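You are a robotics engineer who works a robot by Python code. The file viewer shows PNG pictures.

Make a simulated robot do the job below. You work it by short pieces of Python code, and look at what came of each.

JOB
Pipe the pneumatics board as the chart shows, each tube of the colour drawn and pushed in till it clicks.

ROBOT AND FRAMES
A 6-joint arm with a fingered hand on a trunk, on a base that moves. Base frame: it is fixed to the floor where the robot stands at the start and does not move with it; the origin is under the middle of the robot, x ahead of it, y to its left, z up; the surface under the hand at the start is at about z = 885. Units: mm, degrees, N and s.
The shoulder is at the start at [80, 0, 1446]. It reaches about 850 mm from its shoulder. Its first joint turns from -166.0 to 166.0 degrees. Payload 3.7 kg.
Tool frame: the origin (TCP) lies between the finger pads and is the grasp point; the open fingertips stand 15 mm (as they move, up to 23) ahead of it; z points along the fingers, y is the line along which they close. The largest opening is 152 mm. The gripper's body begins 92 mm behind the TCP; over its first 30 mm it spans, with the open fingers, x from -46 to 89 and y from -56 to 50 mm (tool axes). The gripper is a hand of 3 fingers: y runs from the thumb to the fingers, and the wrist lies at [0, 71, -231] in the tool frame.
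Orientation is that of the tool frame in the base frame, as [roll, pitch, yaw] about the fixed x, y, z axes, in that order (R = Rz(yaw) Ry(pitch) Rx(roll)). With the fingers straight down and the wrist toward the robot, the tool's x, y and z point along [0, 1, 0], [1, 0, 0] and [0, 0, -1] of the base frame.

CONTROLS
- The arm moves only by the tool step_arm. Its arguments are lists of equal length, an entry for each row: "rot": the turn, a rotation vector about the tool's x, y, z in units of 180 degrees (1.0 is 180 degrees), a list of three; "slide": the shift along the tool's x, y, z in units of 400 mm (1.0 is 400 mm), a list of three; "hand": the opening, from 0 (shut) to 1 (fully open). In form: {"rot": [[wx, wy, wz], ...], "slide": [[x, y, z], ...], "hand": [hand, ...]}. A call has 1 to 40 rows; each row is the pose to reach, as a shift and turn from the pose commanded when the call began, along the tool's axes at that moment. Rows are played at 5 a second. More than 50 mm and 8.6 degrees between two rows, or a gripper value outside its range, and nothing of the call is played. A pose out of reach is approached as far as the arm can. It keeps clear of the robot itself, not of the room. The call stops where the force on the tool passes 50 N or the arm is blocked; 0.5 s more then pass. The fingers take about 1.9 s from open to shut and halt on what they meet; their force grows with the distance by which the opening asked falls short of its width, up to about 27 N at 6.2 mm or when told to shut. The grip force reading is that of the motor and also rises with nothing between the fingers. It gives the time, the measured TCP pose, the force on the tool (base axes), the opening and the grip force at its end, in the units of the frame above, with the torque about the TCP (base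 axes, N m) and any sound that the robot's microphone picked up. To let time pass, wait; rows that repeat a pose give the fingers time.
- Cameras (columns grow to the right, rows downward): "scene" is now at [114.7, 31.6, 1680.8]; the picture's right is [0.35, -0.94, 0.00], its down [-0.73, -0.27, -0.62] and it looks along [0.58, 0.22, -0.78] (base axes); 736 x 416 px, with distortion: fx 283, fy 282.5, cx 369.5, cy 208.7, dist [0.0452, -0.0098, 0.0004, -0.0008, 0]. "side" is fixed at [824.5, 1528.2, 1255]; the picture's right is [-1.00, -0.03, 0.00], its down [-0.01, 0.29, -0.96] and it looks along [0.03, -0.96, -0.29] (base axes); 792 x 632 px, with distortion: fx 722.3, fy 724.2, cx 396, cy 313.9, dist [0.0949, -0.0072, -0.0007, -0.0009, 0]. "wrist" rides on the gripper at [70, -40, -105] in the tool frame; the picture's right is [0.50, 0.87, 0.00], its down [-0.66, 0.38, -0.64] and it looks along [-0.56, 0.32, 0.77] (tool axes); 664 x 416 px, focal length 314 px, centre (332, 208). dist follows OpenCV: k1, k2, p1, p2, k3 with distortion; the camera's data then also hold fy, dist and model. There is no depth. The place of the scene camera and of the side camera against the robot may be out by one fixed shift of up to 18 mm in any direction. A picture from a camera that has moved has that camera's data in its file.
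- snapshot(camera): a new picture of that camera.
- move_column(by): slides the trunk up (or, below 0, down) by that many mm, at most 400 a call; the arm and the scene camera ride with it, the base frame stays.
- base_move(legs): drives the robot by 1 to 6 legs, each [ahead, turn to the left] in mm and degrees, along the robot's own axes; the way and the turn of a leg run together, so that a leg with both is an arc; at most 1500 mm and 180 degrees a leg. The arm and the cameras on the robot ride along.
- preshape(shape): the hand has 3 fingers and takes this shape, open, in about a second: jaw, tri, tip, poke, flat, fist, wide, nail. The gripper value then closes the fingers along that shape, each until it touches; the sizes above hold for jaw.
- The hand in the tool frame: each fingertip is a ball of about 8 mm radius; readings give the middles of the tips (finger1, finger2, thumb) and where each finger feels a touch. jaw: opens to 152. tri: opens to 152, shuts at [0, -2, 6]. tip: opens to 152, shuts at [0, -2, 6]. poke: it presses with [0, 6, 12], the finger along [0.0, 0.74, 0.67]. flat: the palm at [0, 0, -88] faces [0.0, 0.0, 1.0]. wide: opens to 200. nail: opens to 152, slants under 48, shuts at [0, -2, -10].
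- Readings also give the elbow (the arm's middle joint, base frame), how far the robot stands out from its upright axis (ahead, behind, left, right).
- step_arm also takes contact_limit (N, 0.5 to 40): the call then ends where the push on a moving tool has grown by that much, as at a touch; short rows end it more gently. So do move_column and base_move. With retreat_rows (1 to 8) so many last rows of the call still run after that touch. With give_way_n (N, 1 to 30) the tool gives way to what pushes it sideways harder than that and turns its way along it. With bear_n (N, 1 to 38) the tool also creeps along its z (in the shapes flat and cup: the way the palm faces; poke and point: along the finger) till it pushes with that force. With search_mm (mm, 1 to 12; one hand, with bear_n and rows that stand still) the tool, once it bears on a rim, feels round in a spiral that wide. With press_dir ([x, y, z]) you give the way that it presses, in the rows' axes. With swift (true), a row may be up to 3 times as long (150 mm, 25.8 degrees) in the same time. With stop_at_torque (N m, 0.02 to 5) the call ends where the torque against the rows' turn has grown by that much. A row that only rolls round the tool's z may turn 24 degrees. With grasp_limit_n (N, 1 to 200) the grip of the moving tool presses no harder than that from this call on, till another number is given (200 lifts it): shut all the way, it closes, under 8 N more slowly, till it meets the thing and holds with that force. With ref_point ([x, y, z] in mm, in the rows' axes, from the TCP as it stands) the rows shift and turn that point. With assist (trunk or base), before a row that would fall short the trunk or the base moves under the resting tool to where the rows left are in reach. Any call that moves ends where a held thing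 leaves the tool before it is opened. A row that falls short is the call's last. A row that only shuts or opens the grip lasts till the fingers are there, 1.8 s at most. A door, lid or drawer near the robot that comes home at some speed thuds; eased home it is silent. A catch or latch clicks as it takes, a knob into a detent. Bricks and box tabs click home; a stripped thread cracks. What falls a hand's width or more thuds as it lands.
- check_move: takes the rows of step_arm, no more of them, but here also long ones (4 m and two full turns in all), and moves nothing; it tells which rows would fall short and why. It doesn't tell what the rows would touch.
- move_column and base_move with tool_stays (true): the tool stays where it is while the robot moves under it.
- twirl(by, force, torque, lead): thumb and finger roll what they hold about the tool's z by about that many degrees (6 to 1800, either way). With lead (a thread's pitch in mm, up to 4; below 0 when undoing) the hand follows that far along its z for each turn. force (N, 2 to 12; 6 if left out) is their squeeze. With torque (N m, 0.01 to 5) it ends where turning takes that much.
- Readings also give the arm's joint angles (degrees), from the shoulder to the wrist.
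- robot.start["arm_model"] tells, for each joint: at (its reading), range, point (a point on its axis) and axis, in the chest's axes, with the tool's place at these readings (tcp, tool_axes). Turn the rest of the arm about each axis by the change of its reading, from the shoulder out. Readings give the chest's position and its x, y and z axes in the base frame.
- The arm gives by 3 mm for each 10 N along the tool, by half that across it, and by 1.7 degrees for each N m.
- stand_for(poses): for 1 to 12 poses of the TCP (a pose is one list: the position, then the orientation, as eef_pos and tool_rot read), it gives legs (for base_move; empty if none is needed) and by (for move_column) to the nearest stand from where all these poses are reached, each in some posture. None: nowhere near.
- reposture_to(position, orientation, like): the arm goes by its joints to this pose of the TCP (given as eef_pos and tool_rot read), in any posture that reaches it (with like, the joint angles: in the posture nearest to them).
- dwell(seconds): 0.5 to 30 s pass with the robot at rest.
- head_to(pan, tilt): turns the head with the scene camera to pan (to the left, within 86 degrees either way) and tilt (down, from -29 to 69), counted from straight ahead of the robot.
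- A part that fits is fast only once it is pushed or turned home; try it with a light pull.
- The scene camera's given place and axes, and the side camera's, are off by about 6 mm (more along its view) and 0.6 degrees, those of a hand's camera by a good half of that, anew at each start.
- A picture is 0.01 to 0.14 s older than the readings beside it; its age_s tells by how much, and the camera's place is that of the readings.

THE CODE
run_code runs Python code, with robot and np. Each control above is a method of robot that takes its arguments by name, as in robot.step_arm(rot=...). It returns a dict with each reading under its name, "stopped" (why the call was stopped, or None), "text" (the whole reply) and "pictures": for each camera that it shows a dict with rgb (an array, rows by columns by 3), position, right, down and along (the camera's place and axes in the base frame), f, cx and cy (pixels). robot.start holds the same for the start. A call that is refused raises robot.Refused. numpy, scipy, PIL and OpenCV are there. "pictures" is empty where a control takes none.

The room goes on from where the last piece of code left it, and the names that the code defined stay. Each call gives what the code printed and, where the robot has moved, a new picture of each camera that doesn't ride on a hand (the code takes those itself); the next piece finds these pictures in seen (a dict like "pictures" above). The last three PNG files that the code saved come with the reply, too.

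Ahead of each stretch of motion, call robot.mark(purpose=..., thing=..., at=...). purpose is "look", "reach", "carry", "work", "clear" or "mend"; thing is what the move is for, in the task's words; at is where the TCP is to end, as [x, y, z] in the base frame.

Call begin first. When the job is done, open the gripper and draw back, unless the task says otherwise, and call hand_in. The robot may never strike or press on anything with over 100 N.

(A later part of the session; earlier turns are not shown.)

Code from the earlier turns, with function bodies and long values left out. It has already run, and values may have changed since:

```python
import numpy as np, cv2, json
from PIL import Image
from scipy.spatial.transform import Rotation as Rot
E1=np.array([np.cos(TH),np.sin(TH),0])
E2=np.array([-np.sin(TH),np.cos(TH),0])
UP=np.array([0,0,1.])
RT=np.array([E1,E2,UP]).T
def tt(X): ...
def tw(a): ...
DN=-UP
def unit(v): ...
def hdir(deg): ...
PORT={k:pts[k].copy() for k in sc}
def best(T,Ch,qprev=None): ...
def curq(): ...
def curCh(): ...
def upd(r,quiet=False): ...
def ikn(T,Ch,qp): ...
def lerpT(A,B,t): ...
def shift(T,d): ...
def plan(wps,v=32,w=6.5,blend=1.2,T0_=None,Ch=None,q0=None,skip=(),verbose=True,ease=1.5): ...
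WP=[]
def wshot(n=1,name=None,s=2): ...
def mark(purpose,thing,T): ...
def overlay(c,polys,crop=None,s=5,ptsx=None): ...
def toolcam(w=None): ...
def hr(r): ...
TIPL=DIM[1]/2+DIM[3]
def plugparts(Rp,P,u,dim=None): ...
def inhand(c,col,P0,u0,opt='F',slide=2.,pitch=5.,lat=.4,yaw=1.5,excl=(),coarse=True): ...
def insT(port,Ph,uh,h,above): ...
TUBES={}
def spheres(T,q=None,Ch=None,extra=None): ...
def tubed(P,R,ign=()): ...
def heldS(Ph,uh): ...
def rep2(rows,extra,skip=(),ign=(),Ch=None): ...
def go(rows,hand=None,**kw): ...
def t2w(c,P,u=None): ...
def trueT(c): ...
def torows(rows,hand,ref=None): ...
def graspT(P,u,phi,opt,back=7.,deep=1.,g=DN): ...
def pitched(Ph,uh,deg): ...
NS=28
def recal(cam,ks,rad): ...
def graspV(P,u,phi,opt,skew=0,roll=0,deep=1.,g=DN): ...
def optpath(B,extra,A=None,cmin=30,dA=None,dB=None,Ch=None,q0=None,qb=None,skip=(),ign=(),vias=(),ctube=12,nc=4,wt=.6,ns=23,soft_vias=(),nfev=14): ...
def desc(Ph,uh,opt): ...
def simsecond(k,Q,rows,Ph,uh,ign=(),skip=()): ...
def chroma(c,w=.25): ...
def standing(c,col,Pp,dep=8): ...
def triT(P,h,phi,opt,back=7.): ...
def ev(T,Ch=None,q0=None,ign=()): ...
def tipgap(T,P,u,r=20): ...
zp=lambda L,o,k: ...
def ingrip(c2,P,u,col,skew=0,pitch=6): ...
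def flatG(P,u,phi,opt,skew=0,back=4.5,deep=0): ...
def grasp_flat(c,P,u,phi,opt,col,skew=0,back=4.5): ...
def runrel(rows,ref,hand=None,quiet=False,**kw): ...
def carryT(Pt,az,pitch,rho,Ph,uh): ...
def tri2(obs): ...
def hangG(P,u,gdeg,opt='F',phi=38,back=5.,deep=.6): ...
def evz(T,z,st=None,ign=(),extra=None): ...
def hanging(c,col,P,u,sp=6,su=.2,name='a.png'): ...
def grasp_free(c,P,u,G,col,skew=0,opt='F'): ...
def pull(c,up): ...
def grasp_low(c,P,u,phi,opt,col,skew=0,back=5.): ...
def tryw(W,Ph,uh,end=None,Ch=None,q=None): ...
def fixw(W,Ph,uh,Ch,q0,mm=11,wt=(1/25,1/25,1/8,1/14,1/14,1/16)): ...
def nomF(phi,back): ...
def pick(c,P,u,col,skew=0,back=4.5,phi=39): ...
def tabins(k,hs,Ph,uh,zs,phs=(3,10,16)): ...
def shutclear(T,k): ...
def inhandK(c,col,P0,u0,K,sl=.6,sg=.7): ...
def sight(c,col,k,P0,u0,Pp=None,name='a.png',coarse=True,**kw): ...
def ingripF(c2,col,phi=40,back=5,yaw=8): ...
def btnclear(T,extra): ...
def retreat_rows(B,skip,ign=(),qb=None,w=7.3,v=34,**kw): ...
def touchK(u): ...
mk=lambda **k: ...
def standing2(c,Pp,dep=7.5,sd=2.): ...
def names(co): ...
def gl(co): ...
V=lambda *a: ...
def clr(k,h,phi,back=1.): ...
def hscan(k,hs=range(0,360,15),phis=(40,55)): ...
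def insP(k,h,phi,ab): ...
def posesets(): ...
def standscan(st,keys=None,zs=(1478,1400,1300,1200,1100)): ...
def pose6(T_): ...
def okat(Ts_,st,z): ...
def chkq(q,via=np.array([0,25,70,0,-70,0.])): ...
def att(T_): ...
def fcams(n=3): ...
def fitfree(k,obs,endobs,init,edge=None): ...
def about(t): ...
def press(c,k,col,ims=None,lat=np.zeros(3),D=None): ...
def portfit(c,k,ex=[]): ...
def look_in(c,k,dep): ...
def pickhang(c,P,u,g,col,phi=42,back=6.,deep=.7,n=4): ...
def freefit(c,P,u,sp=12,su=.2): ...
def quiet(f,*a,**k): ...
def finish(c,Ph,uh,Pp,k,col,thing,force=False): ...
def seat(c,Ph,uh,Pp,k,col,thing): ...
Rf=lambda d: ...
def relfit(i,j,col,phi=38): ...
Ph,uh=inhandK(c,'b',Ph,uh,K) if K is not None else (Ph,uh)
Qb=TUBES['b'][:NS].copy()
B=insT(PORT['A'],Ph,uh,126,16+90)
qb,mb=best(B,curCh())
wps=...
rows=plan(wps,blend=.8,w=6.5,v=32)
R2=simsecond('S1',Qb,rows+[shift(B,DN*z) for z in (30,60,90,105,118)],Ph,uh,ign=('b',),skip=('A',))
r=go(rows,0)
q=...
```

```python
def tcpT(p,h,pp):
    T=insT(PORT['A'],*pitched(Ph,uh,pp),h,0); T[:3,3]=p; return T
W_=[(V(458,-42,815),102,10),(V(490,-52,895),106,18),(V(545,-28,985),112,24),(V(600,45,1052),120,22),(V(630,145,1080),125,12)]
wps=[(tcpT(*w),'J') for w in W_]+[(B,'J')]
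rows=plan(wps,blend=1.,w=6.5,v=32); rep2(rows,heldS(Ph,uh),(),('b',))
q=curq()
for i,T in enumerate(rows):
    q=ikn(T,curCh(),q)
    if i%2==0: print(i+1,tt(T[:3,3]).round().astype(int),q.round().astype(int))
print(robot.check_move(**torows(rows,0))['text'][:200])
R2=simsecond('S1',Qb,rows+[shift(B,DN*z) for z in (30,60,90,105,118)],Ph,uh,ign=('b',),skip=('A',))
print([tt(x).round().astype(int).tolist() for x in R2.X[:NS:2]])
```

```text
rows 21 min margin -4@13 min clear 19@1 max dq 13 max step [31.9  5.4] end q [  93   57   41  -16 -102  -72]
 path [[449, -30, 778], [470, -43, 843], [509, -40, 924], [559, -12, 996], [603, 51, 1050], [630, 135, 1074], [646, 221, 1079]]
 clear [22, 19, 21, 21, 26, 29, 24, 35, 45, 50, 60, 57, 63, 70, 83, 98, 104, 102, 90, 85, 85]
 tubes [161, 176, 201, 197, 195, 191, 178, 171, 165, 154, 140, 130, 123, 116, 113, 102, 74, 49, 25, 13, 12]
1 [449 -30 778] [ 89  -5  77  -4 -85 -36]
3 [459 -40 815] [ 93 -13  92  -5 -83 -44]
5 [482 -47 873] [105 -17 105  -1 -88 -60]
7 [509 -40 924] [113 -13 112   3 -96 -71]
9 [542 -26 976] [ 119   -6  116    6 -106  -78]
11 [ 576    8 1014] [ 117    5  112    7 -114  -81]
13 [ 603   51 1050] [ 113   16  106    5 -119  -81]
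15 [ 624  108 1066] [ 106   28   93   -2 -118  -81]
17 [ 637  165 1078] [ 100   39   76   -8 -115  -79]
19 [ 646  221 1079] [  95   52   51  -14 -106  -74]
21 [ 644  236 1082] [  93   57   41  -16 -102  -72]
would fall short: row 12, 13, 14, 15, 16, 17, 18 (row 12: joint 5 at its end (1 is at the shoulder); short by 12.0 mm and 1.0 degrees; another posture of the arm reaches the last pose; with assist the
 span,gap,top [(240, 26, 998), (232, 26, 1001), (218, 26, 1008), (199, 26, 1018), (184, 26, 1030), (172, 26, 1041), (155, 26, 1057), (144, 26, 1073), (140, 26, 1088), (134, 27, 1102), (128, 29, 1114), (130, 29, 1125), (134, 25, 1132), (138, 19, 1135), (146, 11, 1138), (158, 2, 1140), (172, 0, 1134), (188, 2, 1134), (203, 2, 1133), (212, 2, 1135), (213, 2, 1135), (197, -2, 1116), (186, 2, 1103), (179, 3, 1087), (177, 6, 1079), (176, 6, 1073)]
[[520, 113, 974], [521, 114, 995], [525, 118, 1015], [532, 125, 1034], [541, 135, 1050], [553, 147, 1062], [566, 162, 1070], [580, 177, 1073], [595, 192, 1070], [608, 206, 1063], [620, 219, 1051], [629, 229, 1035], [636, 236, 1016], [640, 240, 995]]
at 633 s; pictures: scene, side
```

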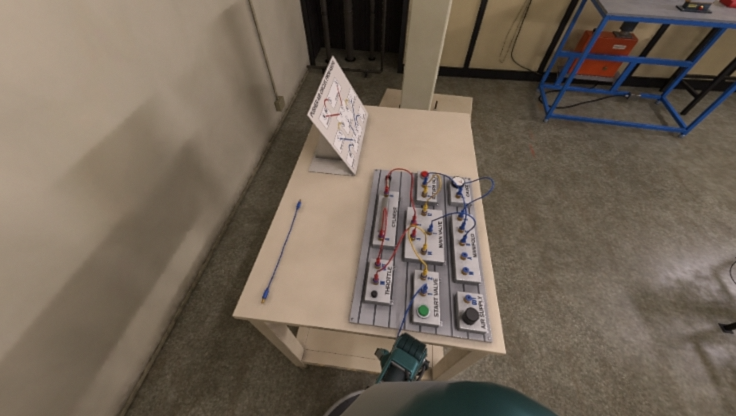

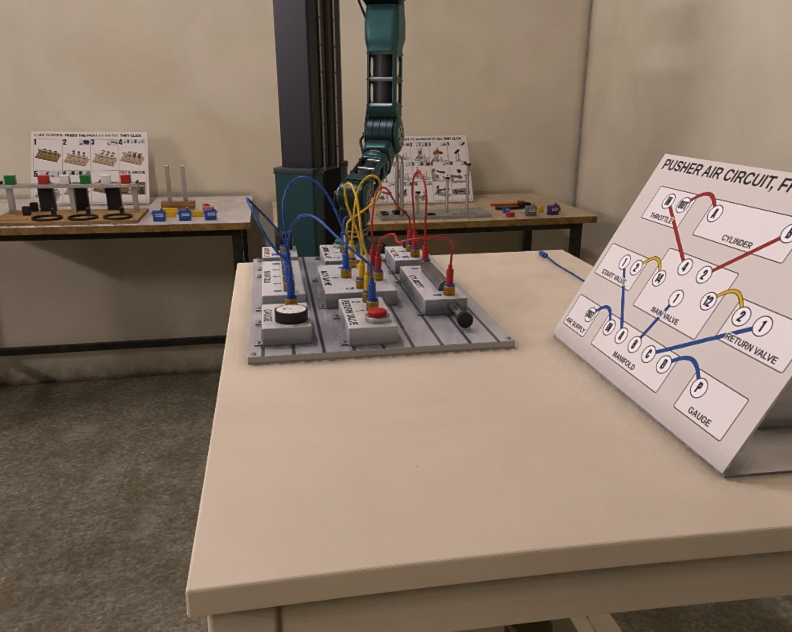

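```python
W_=[(V(458,-48,812),102,9),(V(490,-58,895),106,19),(V(545,-30,985),112,29),(V(600,45,1052),120,33),(V(630,145,1082),125,23)]
wps=[(tcpT(*w),'J') for w in W_]+[(B,'J')]
rows=plan(wps,blend=1.,w=6.5,v=30); rep2(rows,heldS(Ph,uh),(),('b',))
ck=robot.check_move(**torows(rows,0))['text']; print(ck[:200])
if 'every row' in ck:
    mark('carry','blue tube, second plug to manifold port A',shift(B,DN*90)[:3,3])
    r=go(rows,0)
    c=wshot(2); P_,u_=inhand(chroma(c),'b',Ph,uh,pitch=12,yaw=6,lat=1.5,slide=3.); tip=t2w(c,P_+u_*TIPL); print('tip-port',(tip-PORT['A'])@RT)
    Image.fromarray(c['rgb']).resize((1328,832)).save('a.png')
```

```text
rows 22 min margin 1@15 min clear 21@1 max dq 13 max step [32.6  6.9] end q [  93   57   41  -16 -102  -72]
 path [[449, -30, 778], [471, -49, 844], [508, -45, 922], [554, -19, 992], [598, 42, 1045], [627, 120, 1071], [647, 204, 1074], [644, 236, 1082]]
 clear [22, 21, 26, 27, 32, 35, 27, 35, 46, 50, 57, 60, 61, 64, 72, 85, 102, 103, 97, 87, 85, 85]
 tubes [161, 178, 205, 203, 201, 197, 184, 175, 169, 157, 140, 129, 123, 116, 112, 113, 94, 68, 41, 22, 13, 12]
every row is in reach
fingertips at the last pose, as now bent (base frame): [[1057.0, 221.0, 1080.0], [1070.0, 238.0, 1080.0], [1074.0, 221.0, 1075.0]]
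t 637.4 stop: None | tbl [ 644.3  237.9 1081.2] F [-0.2 -0.2 -0.7] open 13.4 grip 26.5 q [  93   58   40  -16 -102  -72] zc 1474.3
    fingertips: [[11.0, 5.6, 3.7], [-9.7, 5.1, 4.3], [0.4, -7.9, 2.3]]
    touch: [[5.3, 5.2, 4.0], [-5.4, 5.2, 3.0], [-0.6, -2.5, 5.4]]
    joints allow a turn about the tool's z of: [10.0, -100.0]
wrist picture 196
in hand P [2.  3.8 5.6] u [0.255, -0.578, 0.775] phi 39.2 tip [  8.3 -10.4  24.7] err 0.23 n 36 [0.4 0.3 0.5 1.9 1.2]
tip-port [ -1.6  -8.2 112.2]
at 637 s; pictures: scene, side, a.png
```

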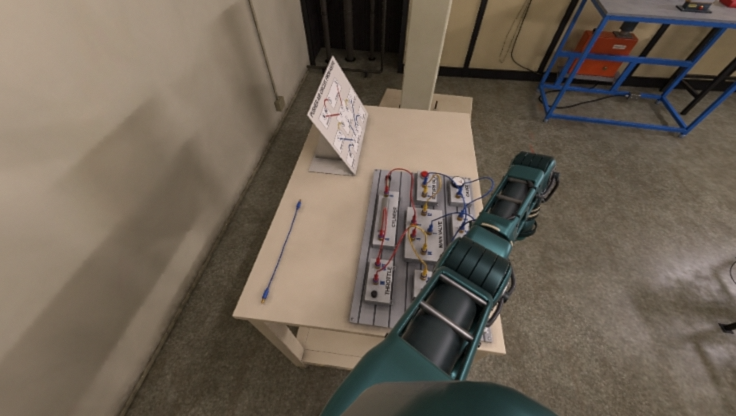

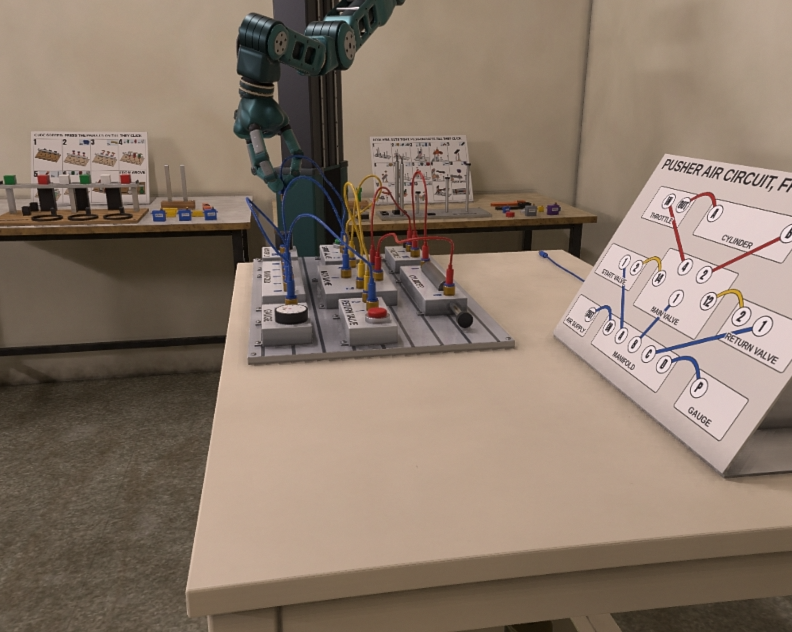

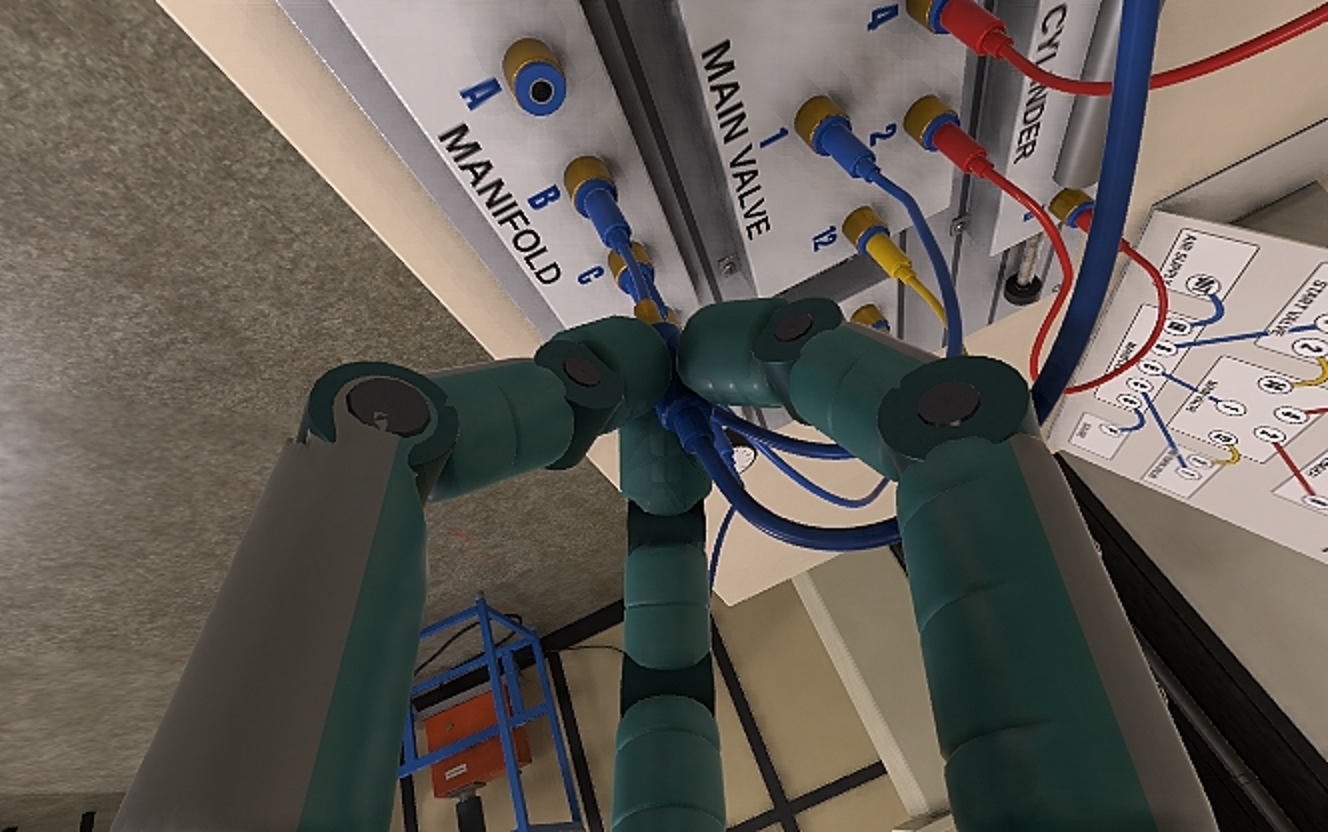

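```python
r=upd(robot.move_column(by=-90))
c=wshot(3); Ph,uh,Pp=sight(c,'b','A',Ph,uh,Pp=None,coarse=False)
```

```text
t 639.1 stop: None | tbl [645.5 237.6 992.4] F [ 0.2 -0.5  0. ] open 13.0 grip 26.8 q [  93   58   40  -16 -102  -72] zc 1384.9
    fingertips: [[11.0, 5.6, 3.7], [-9.7, 5.1, 4.3], [-0.2, -6.6, 2.5]]
    touch: [[6.3, 5.1, 3.4], [-5.9, 6.3, 4.6], [-0.2, -2.5, 3.2]]
wrist picture 197
in hand P [-0.5  3.2 11. ] u [-0.004, -0.337, 0.941] tip [-0.6 -5.1 34.2] err 0.17 n 23 [0.4 0.3 0.7 0.8 0.7]
skew 0.2 phi 19.7 lat 0.5 back 2.8 deep 4.3
port [641.4 240.9 942.4] map [640.9 241.3 942.7] err 0.15 n 124 | tip-port [-0.   3.5 16.1] tilt [-1.2  4.1]
at 639 s; pictures: scene, side, a.png
```

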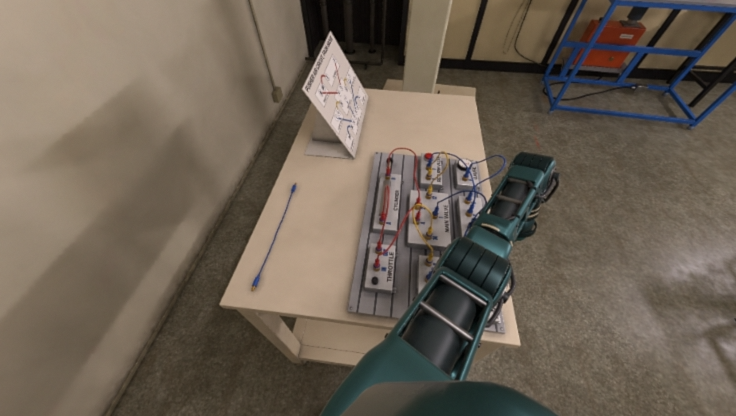

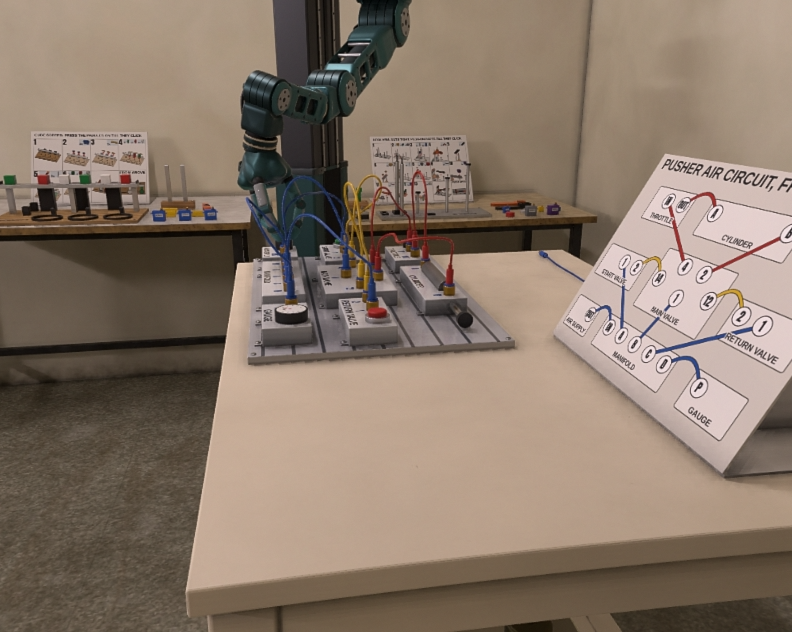

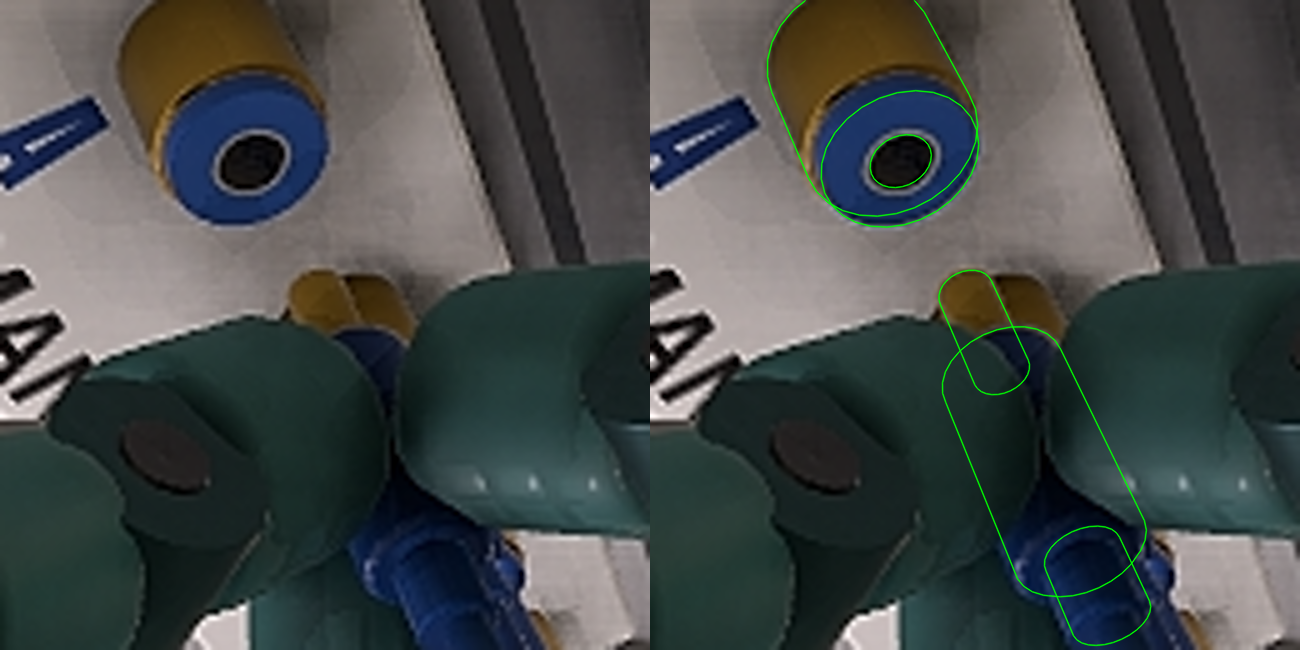

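```python
Pa,ua=np.array([-0.6,2.3,10.2]),unit(np.array([0.023,-0.396,0.918])); cr=(295,135,385,245)
Image.fromarray(np.concatenate([np.concatenate([overlay(w,[],cr,5) for w in (WP[195],WP[196],c)],1),np.concatenate([overlay(w,plugparts(toolcam(),Pa,ua),cr,5) for w in (WP[195],WP[196],c)],1)],0)).save('a.png')
```

```text
at 639 s; pictures: a.png
```

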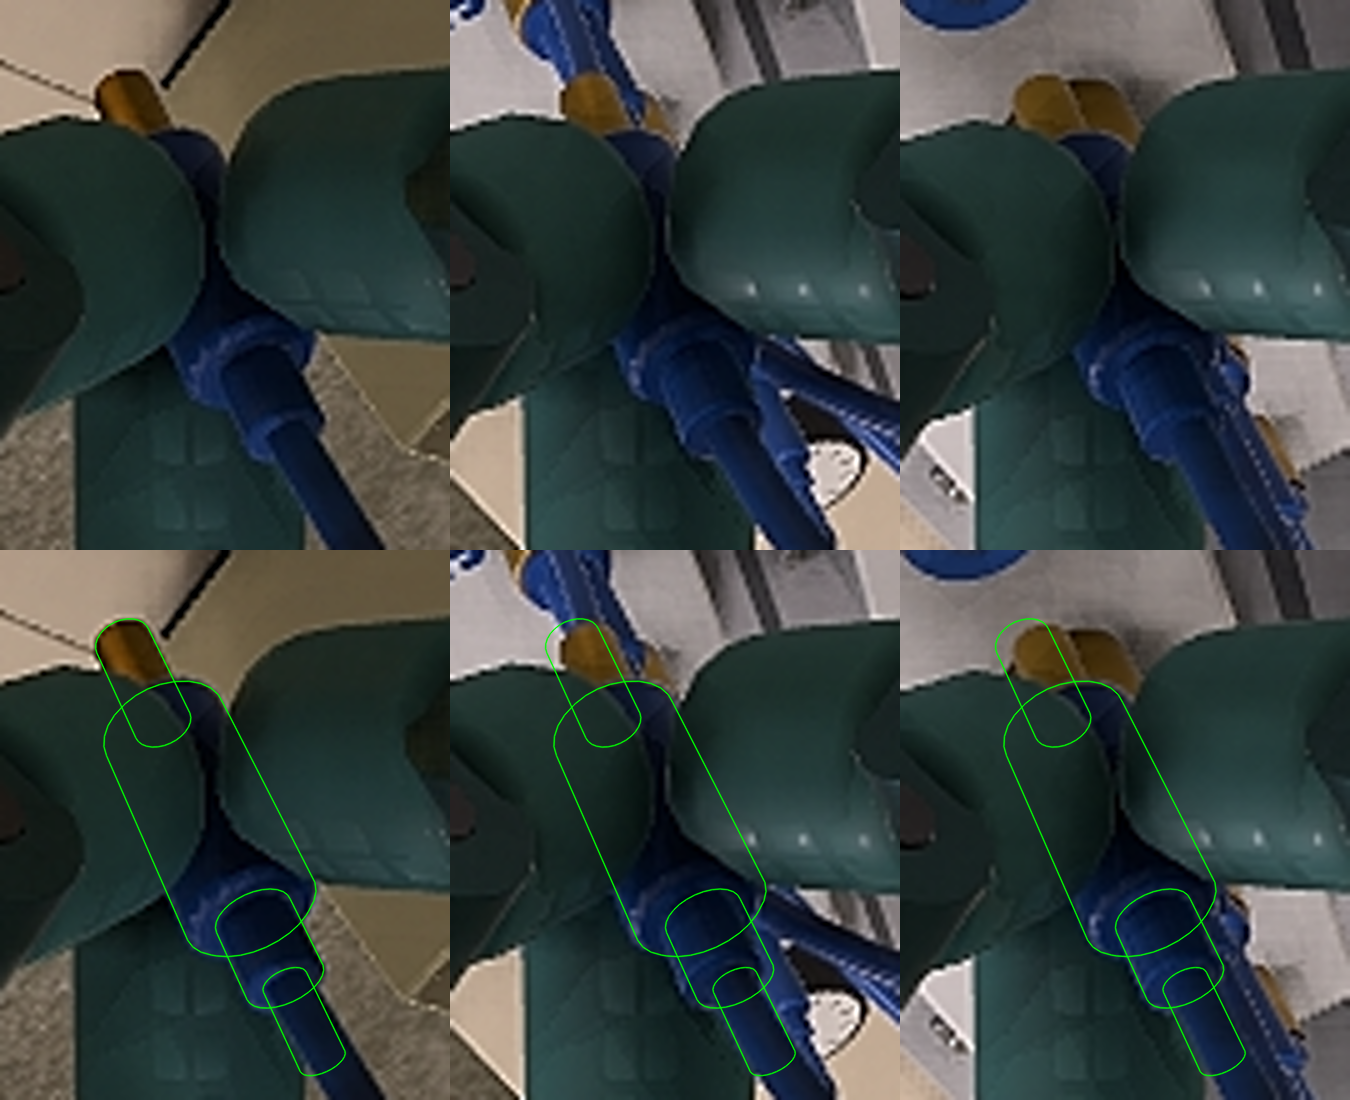

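```python
for h in (120,123,126):
    print(h,[ev(insT(Pp,Ph,uh,h,ab),ign=('b',)) for ab in (4,-15,-26)])
Tc=trueT(c); B=insT(Pp,Ph,uh,123,4.5)
r=runrel([lerpT(Tc,B,t) for t in (.35,.75,1)],Tc,0)
c=wshot(3); Ph,uh,Pp=sight(c,'b','A',Ph,uh,Pp=None,coarse=False)
```

```text
120 [('m9 c57 t22', [91, 61, 30, -17, -102, -60]), ('m-1 c40 t18', [91, 65, 18, -17, -94, -58]), None]
123 [('m8 c56 t21', [91, 62, 29, -18, -100, -63]), None, None]
126 [('m7 c55 t20', [91, 62, 27, -18, -98, -66]), None, None]
t 640.1 stop: None | tbl [643.7 235.7 979.6] F [-0.4 -0.1  0. ] open 13.0 grip 26.9 q [  91   62   28  -18 -100  -63] zc 1384.9
    fingertips: [[11.0, 5.6, 3.7], [-10.7, 5.7, 3.9], [-0.2, -6.6, 2.5]]
    touch: [[5.6, 5.5, 4.4], [-5.8, 6.3, 4.4], [-0.5, -1.8, 3.2]]
    joints allow a turn about the tool's z of: [0.0, -110.0]
wrist picture 198
in hand P [-0.7  3.2 10.7] u [0.021, -0.345, 0.938] tip [-0.2 -5.3 33.8] err 0.12 n 36 [0.4 0.3 0.6 0.6 0.3]
skew -1.2 phi 20.2 lat 0.8 back 2.4 deep 4.4
port [640.7 240.3 942.2] map [640.9 241.3 942.7] err 0.11 n 98 | tip-port [-0.3 -0.4  4.1] tilt [-1.  -1.3]
at 640 s; pictures: scene, side, a.png
```

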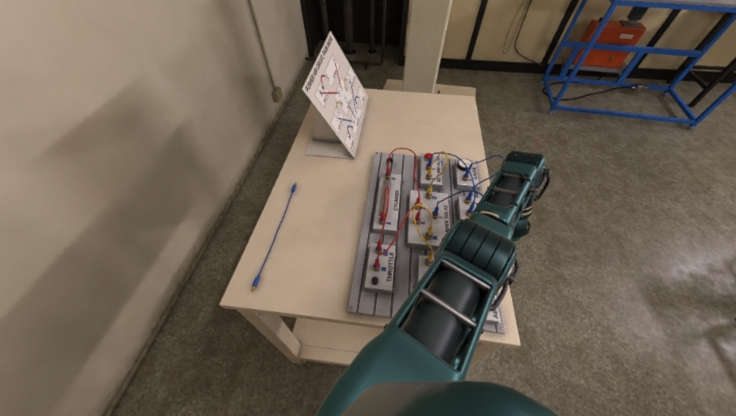

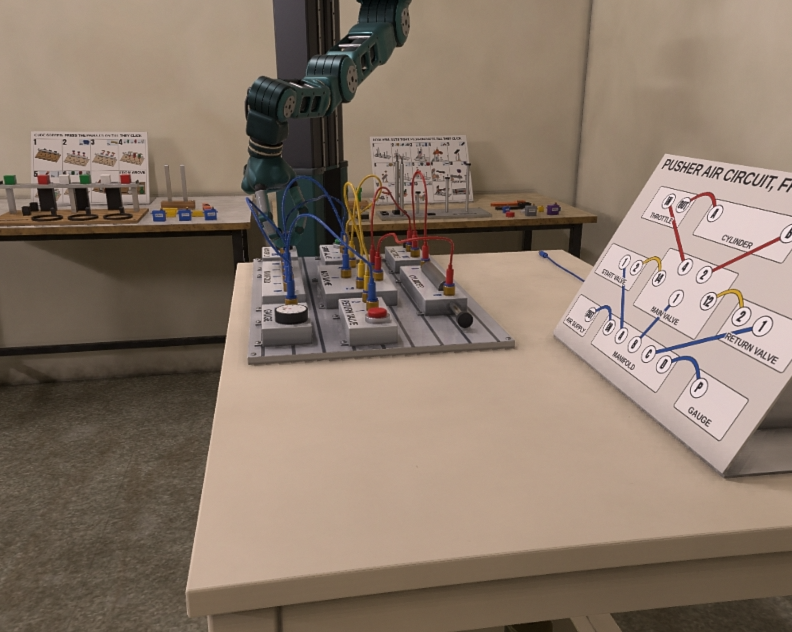

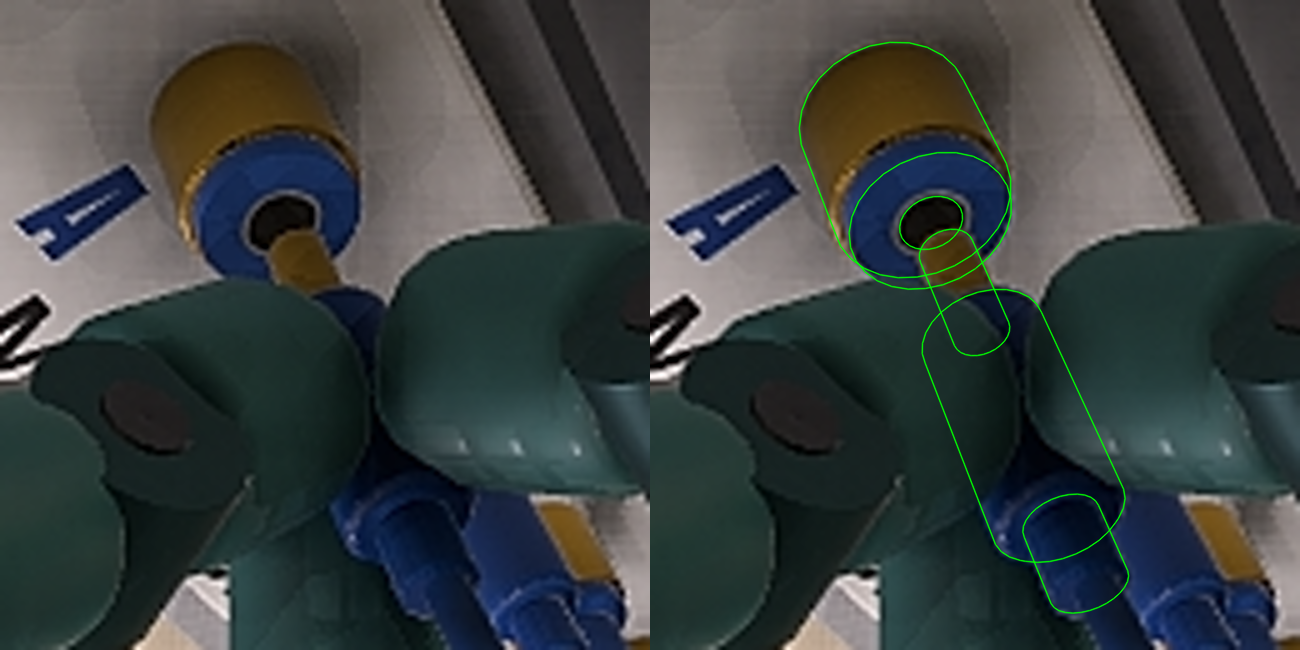

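```python
mark('work','blue tube, second plug into manifold port A',Pp+UP*22)
Tc=trueT(c); z0=(t2w(c,Ph+uh*TIPL)-Pp)[2]
r=upd(robot.move_column(by=-14,contact_limit=5.5))
c=wshot(3); dep=Tc[2,3]-trueT(c)[2,3]-z0; print('depth',dep)
Pq,Ps,us=look_in(c,'A',max(dep,1))
```

```text
t 641.5 stop: None | tbl [643.3 235.4 967.5] F [1.  1.4 3.5] open 13.0 grip 26.7 q [  91   62   29  -18 -100  -63] zc 1372.4
    fingertips: [[11.0, 5.6, 3.7], [-10.7, 5.7, 3.9], [-0.7, -6.9, 1.5]]
    touch: [[4.9, 5.8, 4.1], [-5.6, 6.0, 3.5], [-0.7, -2.8, 3.8]]
wrist picture 199
depth 7.088376163827661
port [640.1 241.4 942.7] err 0.17 n 66
standing plug [640.2 241.7 960.2] tilt [-0.8 -0.9] depth 7.1 err 0.15 n 18
skew -1.1 phi 20.1 lat 1.0 back 2.0 deep 3.9
pinch - port [-2.4  2.4 19.8]
at 642 s; pictures: scene, side, b.png
```

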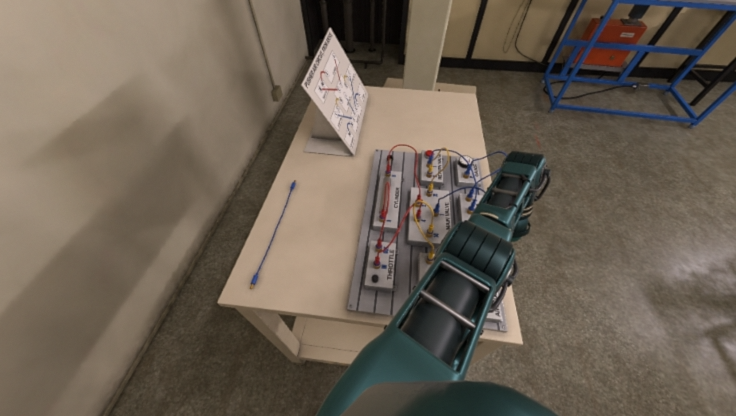

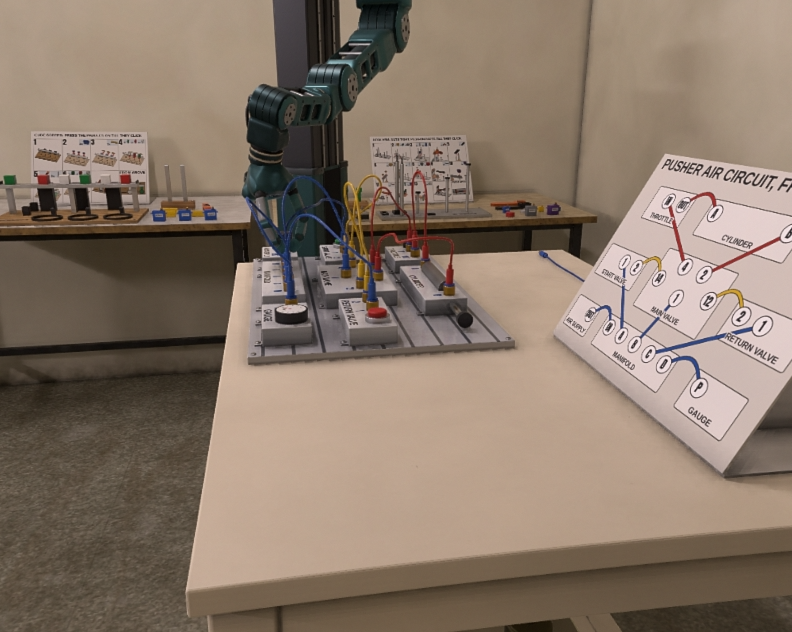

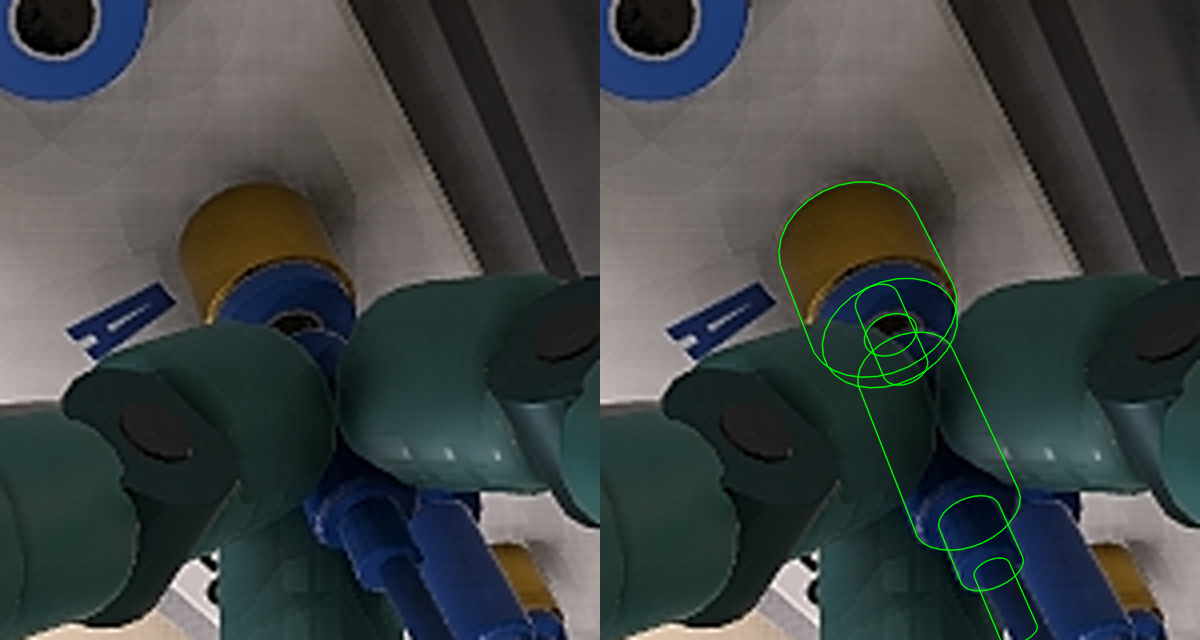

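```python
Tc=trueT(c); r=upd(robot.move_column(by=-13))
c=wshot(3); print('moved',(trueT(c)[:3,3]-Tc[:3,3])@RT); Pq,Ps,us=look_in(c,'A',11.5)
```

```text
t 642.4 stop: None | tbl [646.2 233.2 959.6] F [ 2.1 -4.2 11.8] open 12.4 grip 26.8 q [  92   62   30  -18 -101  -64] zc 1357.6
    fingertips: [[10.3, 6.2, 4.0], [-9.3, 6.0, 3.8], [0.0, 1.0, -2.2]]
    touch: [[5.6, 8.1, 7.2], [-5.1, 8.0, 8.2], [0.3, 5.0, 0.6]]
wrist picture 200
moved [ 2.  -3.5 -8.5]
port [639.8 240.4 942.6] err 0.11 n 53
standing plug [639.1 241.9 956.8] tilt [ 2.2 -5.7] depth 10.3 err 0.14 n 26
skew -1.2 phi 26.1 lat 0.4 back -3.1 deep -0.6
pinch - port [-0.2 -0.1 11.4]
at 642 s; pictures: scene, side, b.png
```

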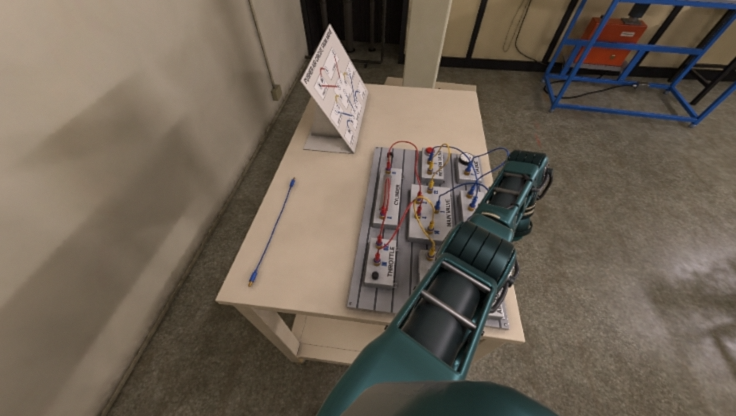

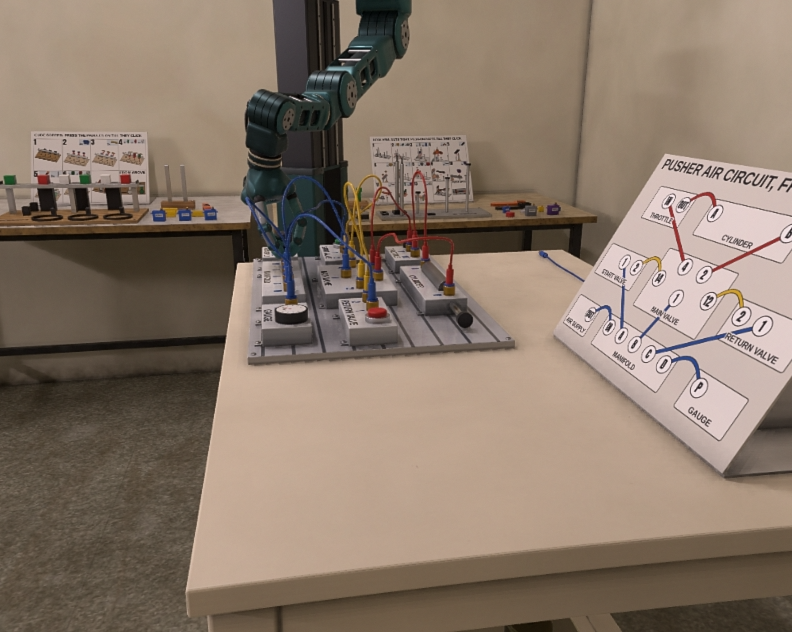

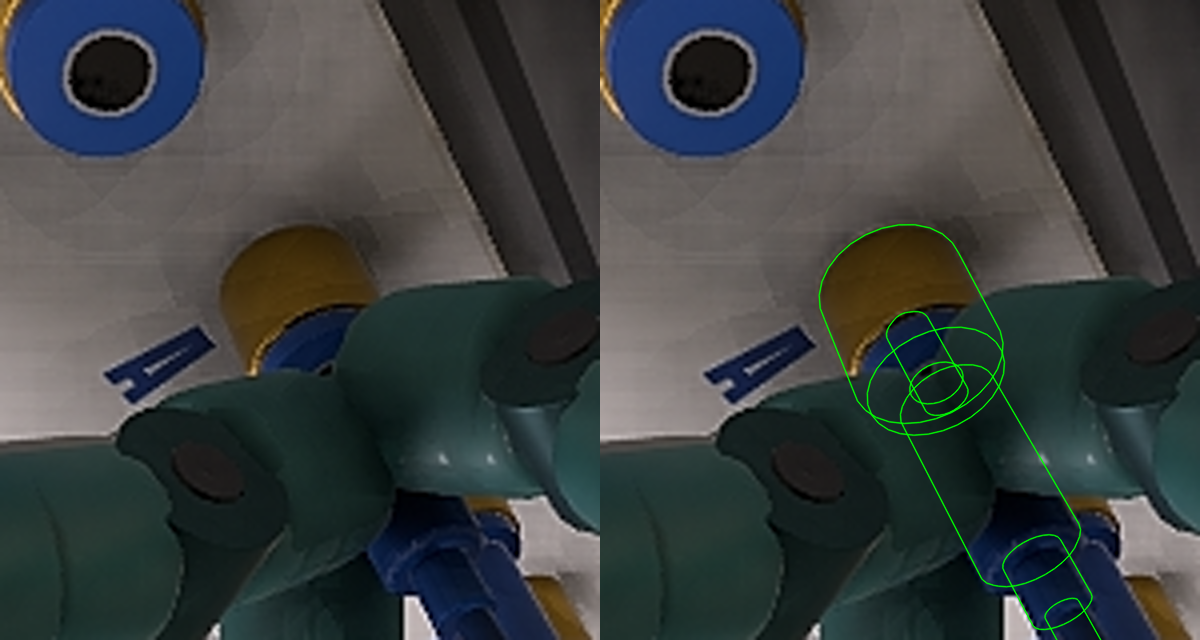

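```python
Pq=tw(np.array([640.4,240.8,942.6])); Pn=Pq+UP*(TIPL-8.)
for h in (123,130,137):
    G=graspT(Pn,DN,42,'F',back=6,deep=.5,g=hdir(h)+DN*.01); print(h,ev(G,ign=('b',)),ev(shift(G,DN*19),ign=('b',)),shutclear(shift(G,DN*9),'A'))
Tc=trueT(c); G=graspT(Pn,DN,42,'F',back=6,deep=.5,g=hdir(128)+DN*.01)
rows=[lerpT(Tc,G,t) for t in (0,0,.12,.4,.7,.92,1)]
for T in rows: desc(T[:3,:3].T@(Pn-T[:3,3]),T[:3,:3].T@DN,'F')
print(tt(trueT(WP[199])[:3,3]),tt(Tc[:3,3]),Rot.from_matrix(Tc[:3,:3]@trueT(WP[198])[:3,:3].T).as_rotvec(degrees=True)@RT)
```

```text
123 ('m12 c30 t36', [100, 49, 54, 2, -103, -71]) ('m16 c11 t38', [100, 48, 51, 2, -99, -71]) shut c11(46) thumb [17.0, 11.0, 17.0, 25.0] t38
130 ('m16 c30 t33', [101, 52, 47, 2, -99, -78]) ('m20 c11 t34', [101, 53, 42, 2, -95, -78]) shut c15(46) thumb [20.0, 15.0, 22.0, 26.0] t34
137 ('m16 c31 t29', [101, 57, 36, 2, -94, -85]) ('m9 c13 t31', [101, 58, 30, 2, -88, -86]) shut c19(46) thumb [22.0, 19.0, 24.0, 26.0] t31
skew -0.1 phi 20.1 lat 0.7 back -5.5 deep 0.7
skew -0.1 phi 20.1 lat 0.7 back -5.5 deep 0.7
skew 0.1 phi 22.7 lat 0.5 back -4.1 deep 0.8
skew 0.2 phi 28.9 lat 0.2 back -1.0 deep 0.9
skew 0.2 phi 35.4 lat -0.2 back 2.5 deep 0.8
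skew 0.1 phi 40.2 lat -0.4 back 5.1 deep 0.6
skew -0.0 phi 42.0 lat -0.5 back 6.0 deep 0.5
[643.4 235.2 968.7] [645.4 231.7 960.2] [ 0.6 -0.1 -0. ]
at 642 s; pictures: none, as the robot has not moved
```

```python
ref=shift(trueT(WP[198]),DN*27.3); print((Tc[:3,3]-ref[:3,3])@RT)
mark('mend','blue tube, regrip the plug standing in manifold port A',G[:3,3])
T1=shift(Tc,(-0.5*E1+1.0*E2)); rows=[T1,T1]+[lerpT(T1,G,t) for t in (.12,.4,.7,.92,1)]
r=runrel(rows,ref,[0,hr(15),hr(17),hr(18),hr(18),hr(18),hr(18)])
c=wshot(3); Pq,Ps,us=look_in(c,'A',8)
```

```text
[ 1.5 -2.9  7.6]
t 644.2 stop: None | tbl [646.9 232.7 967.5] F [-0.2 -0.2 -0.4] open 19.7 grip 0.1 q [ 101   51   51    2 -101  -76] zc 1357.6
    fingertips: [[13.7, 8.2, 4.6], [-14.1, 7.7, 5.7], [-0.5, -8.4, 2.0]]
    joints allow a turn about the tool's z of: [20.0, -100.0]
wrist picture 201
port [640.4 240.5 942.2] err 0.19 n 88
standing plug [640.1 239.5 958.9] tilt [0.8 2.9] depth 7.9 err 0.20 n 47
skew 2.1 phi 40.1 lat -1.0 back 6.7 deep 1.1
pinch - port [ 0.1 -0.5 23.4]
at 644 s; pictures: scene, side, b.png
```

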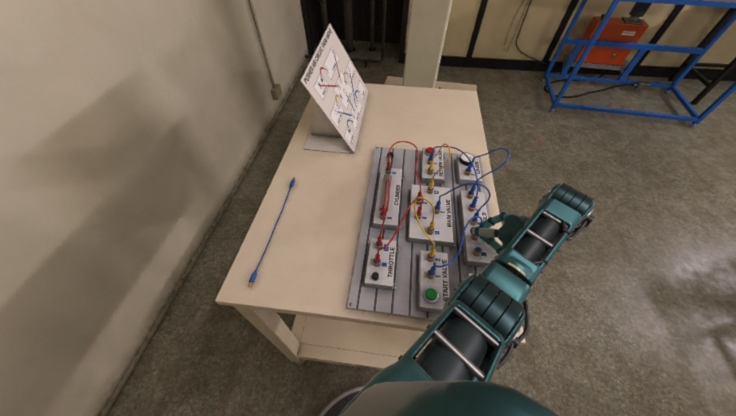

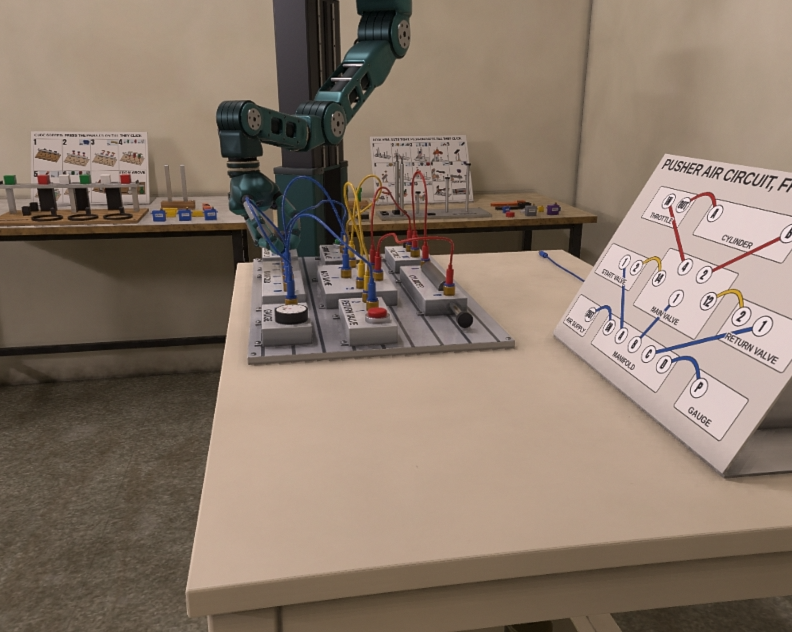

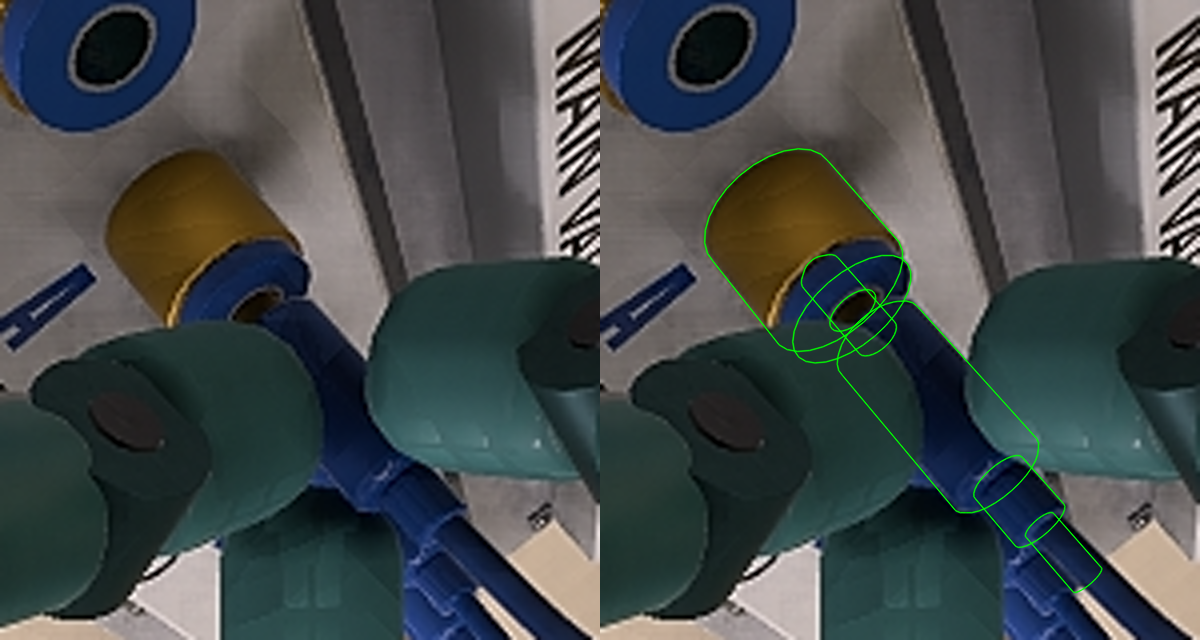

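```python
Tc=trueT(c); G2=shift(Tc,0.1*E1+0.3*E2+DN*.5); r=runrel([G2,G2],Tc,[0,0])
c=wshot(3); Pq,Ps,us=look_in(c,'A',8)
```

```text
t 645.7 stop: None | tbl [649.2 232.1 968.4] F [ 0.9 -0.1 -0.8] open 5.8 grip 19.1 q [ 101   51   51    2 -101  -76] zc 1357.6
    fingertips: [[10.3, 6.1, 5.1], [-9.5, 6.3, 5.2], [0.5, -1.2, 2.4]]
    touch: [[5.3, 6.9, 8.5], [-4.8, 5.5, 7.6], -]
    joints allow a turn about the tool's z of: [20.0, -100.0]
wrist picture 202
port [640.4 239.7 942.6] err 0.15 n 113
standing plug [640.  239.  959.1] tilt [1.3 2.1] depth 8.1 err 0.22 n 24
skew 2.1 phi 41.0 lat -1.4 back 6.0 deep 0.8
pinch - port [ 0.5 -0.2 22.6]
at 646 s; pictures: scene, side, b.png
```

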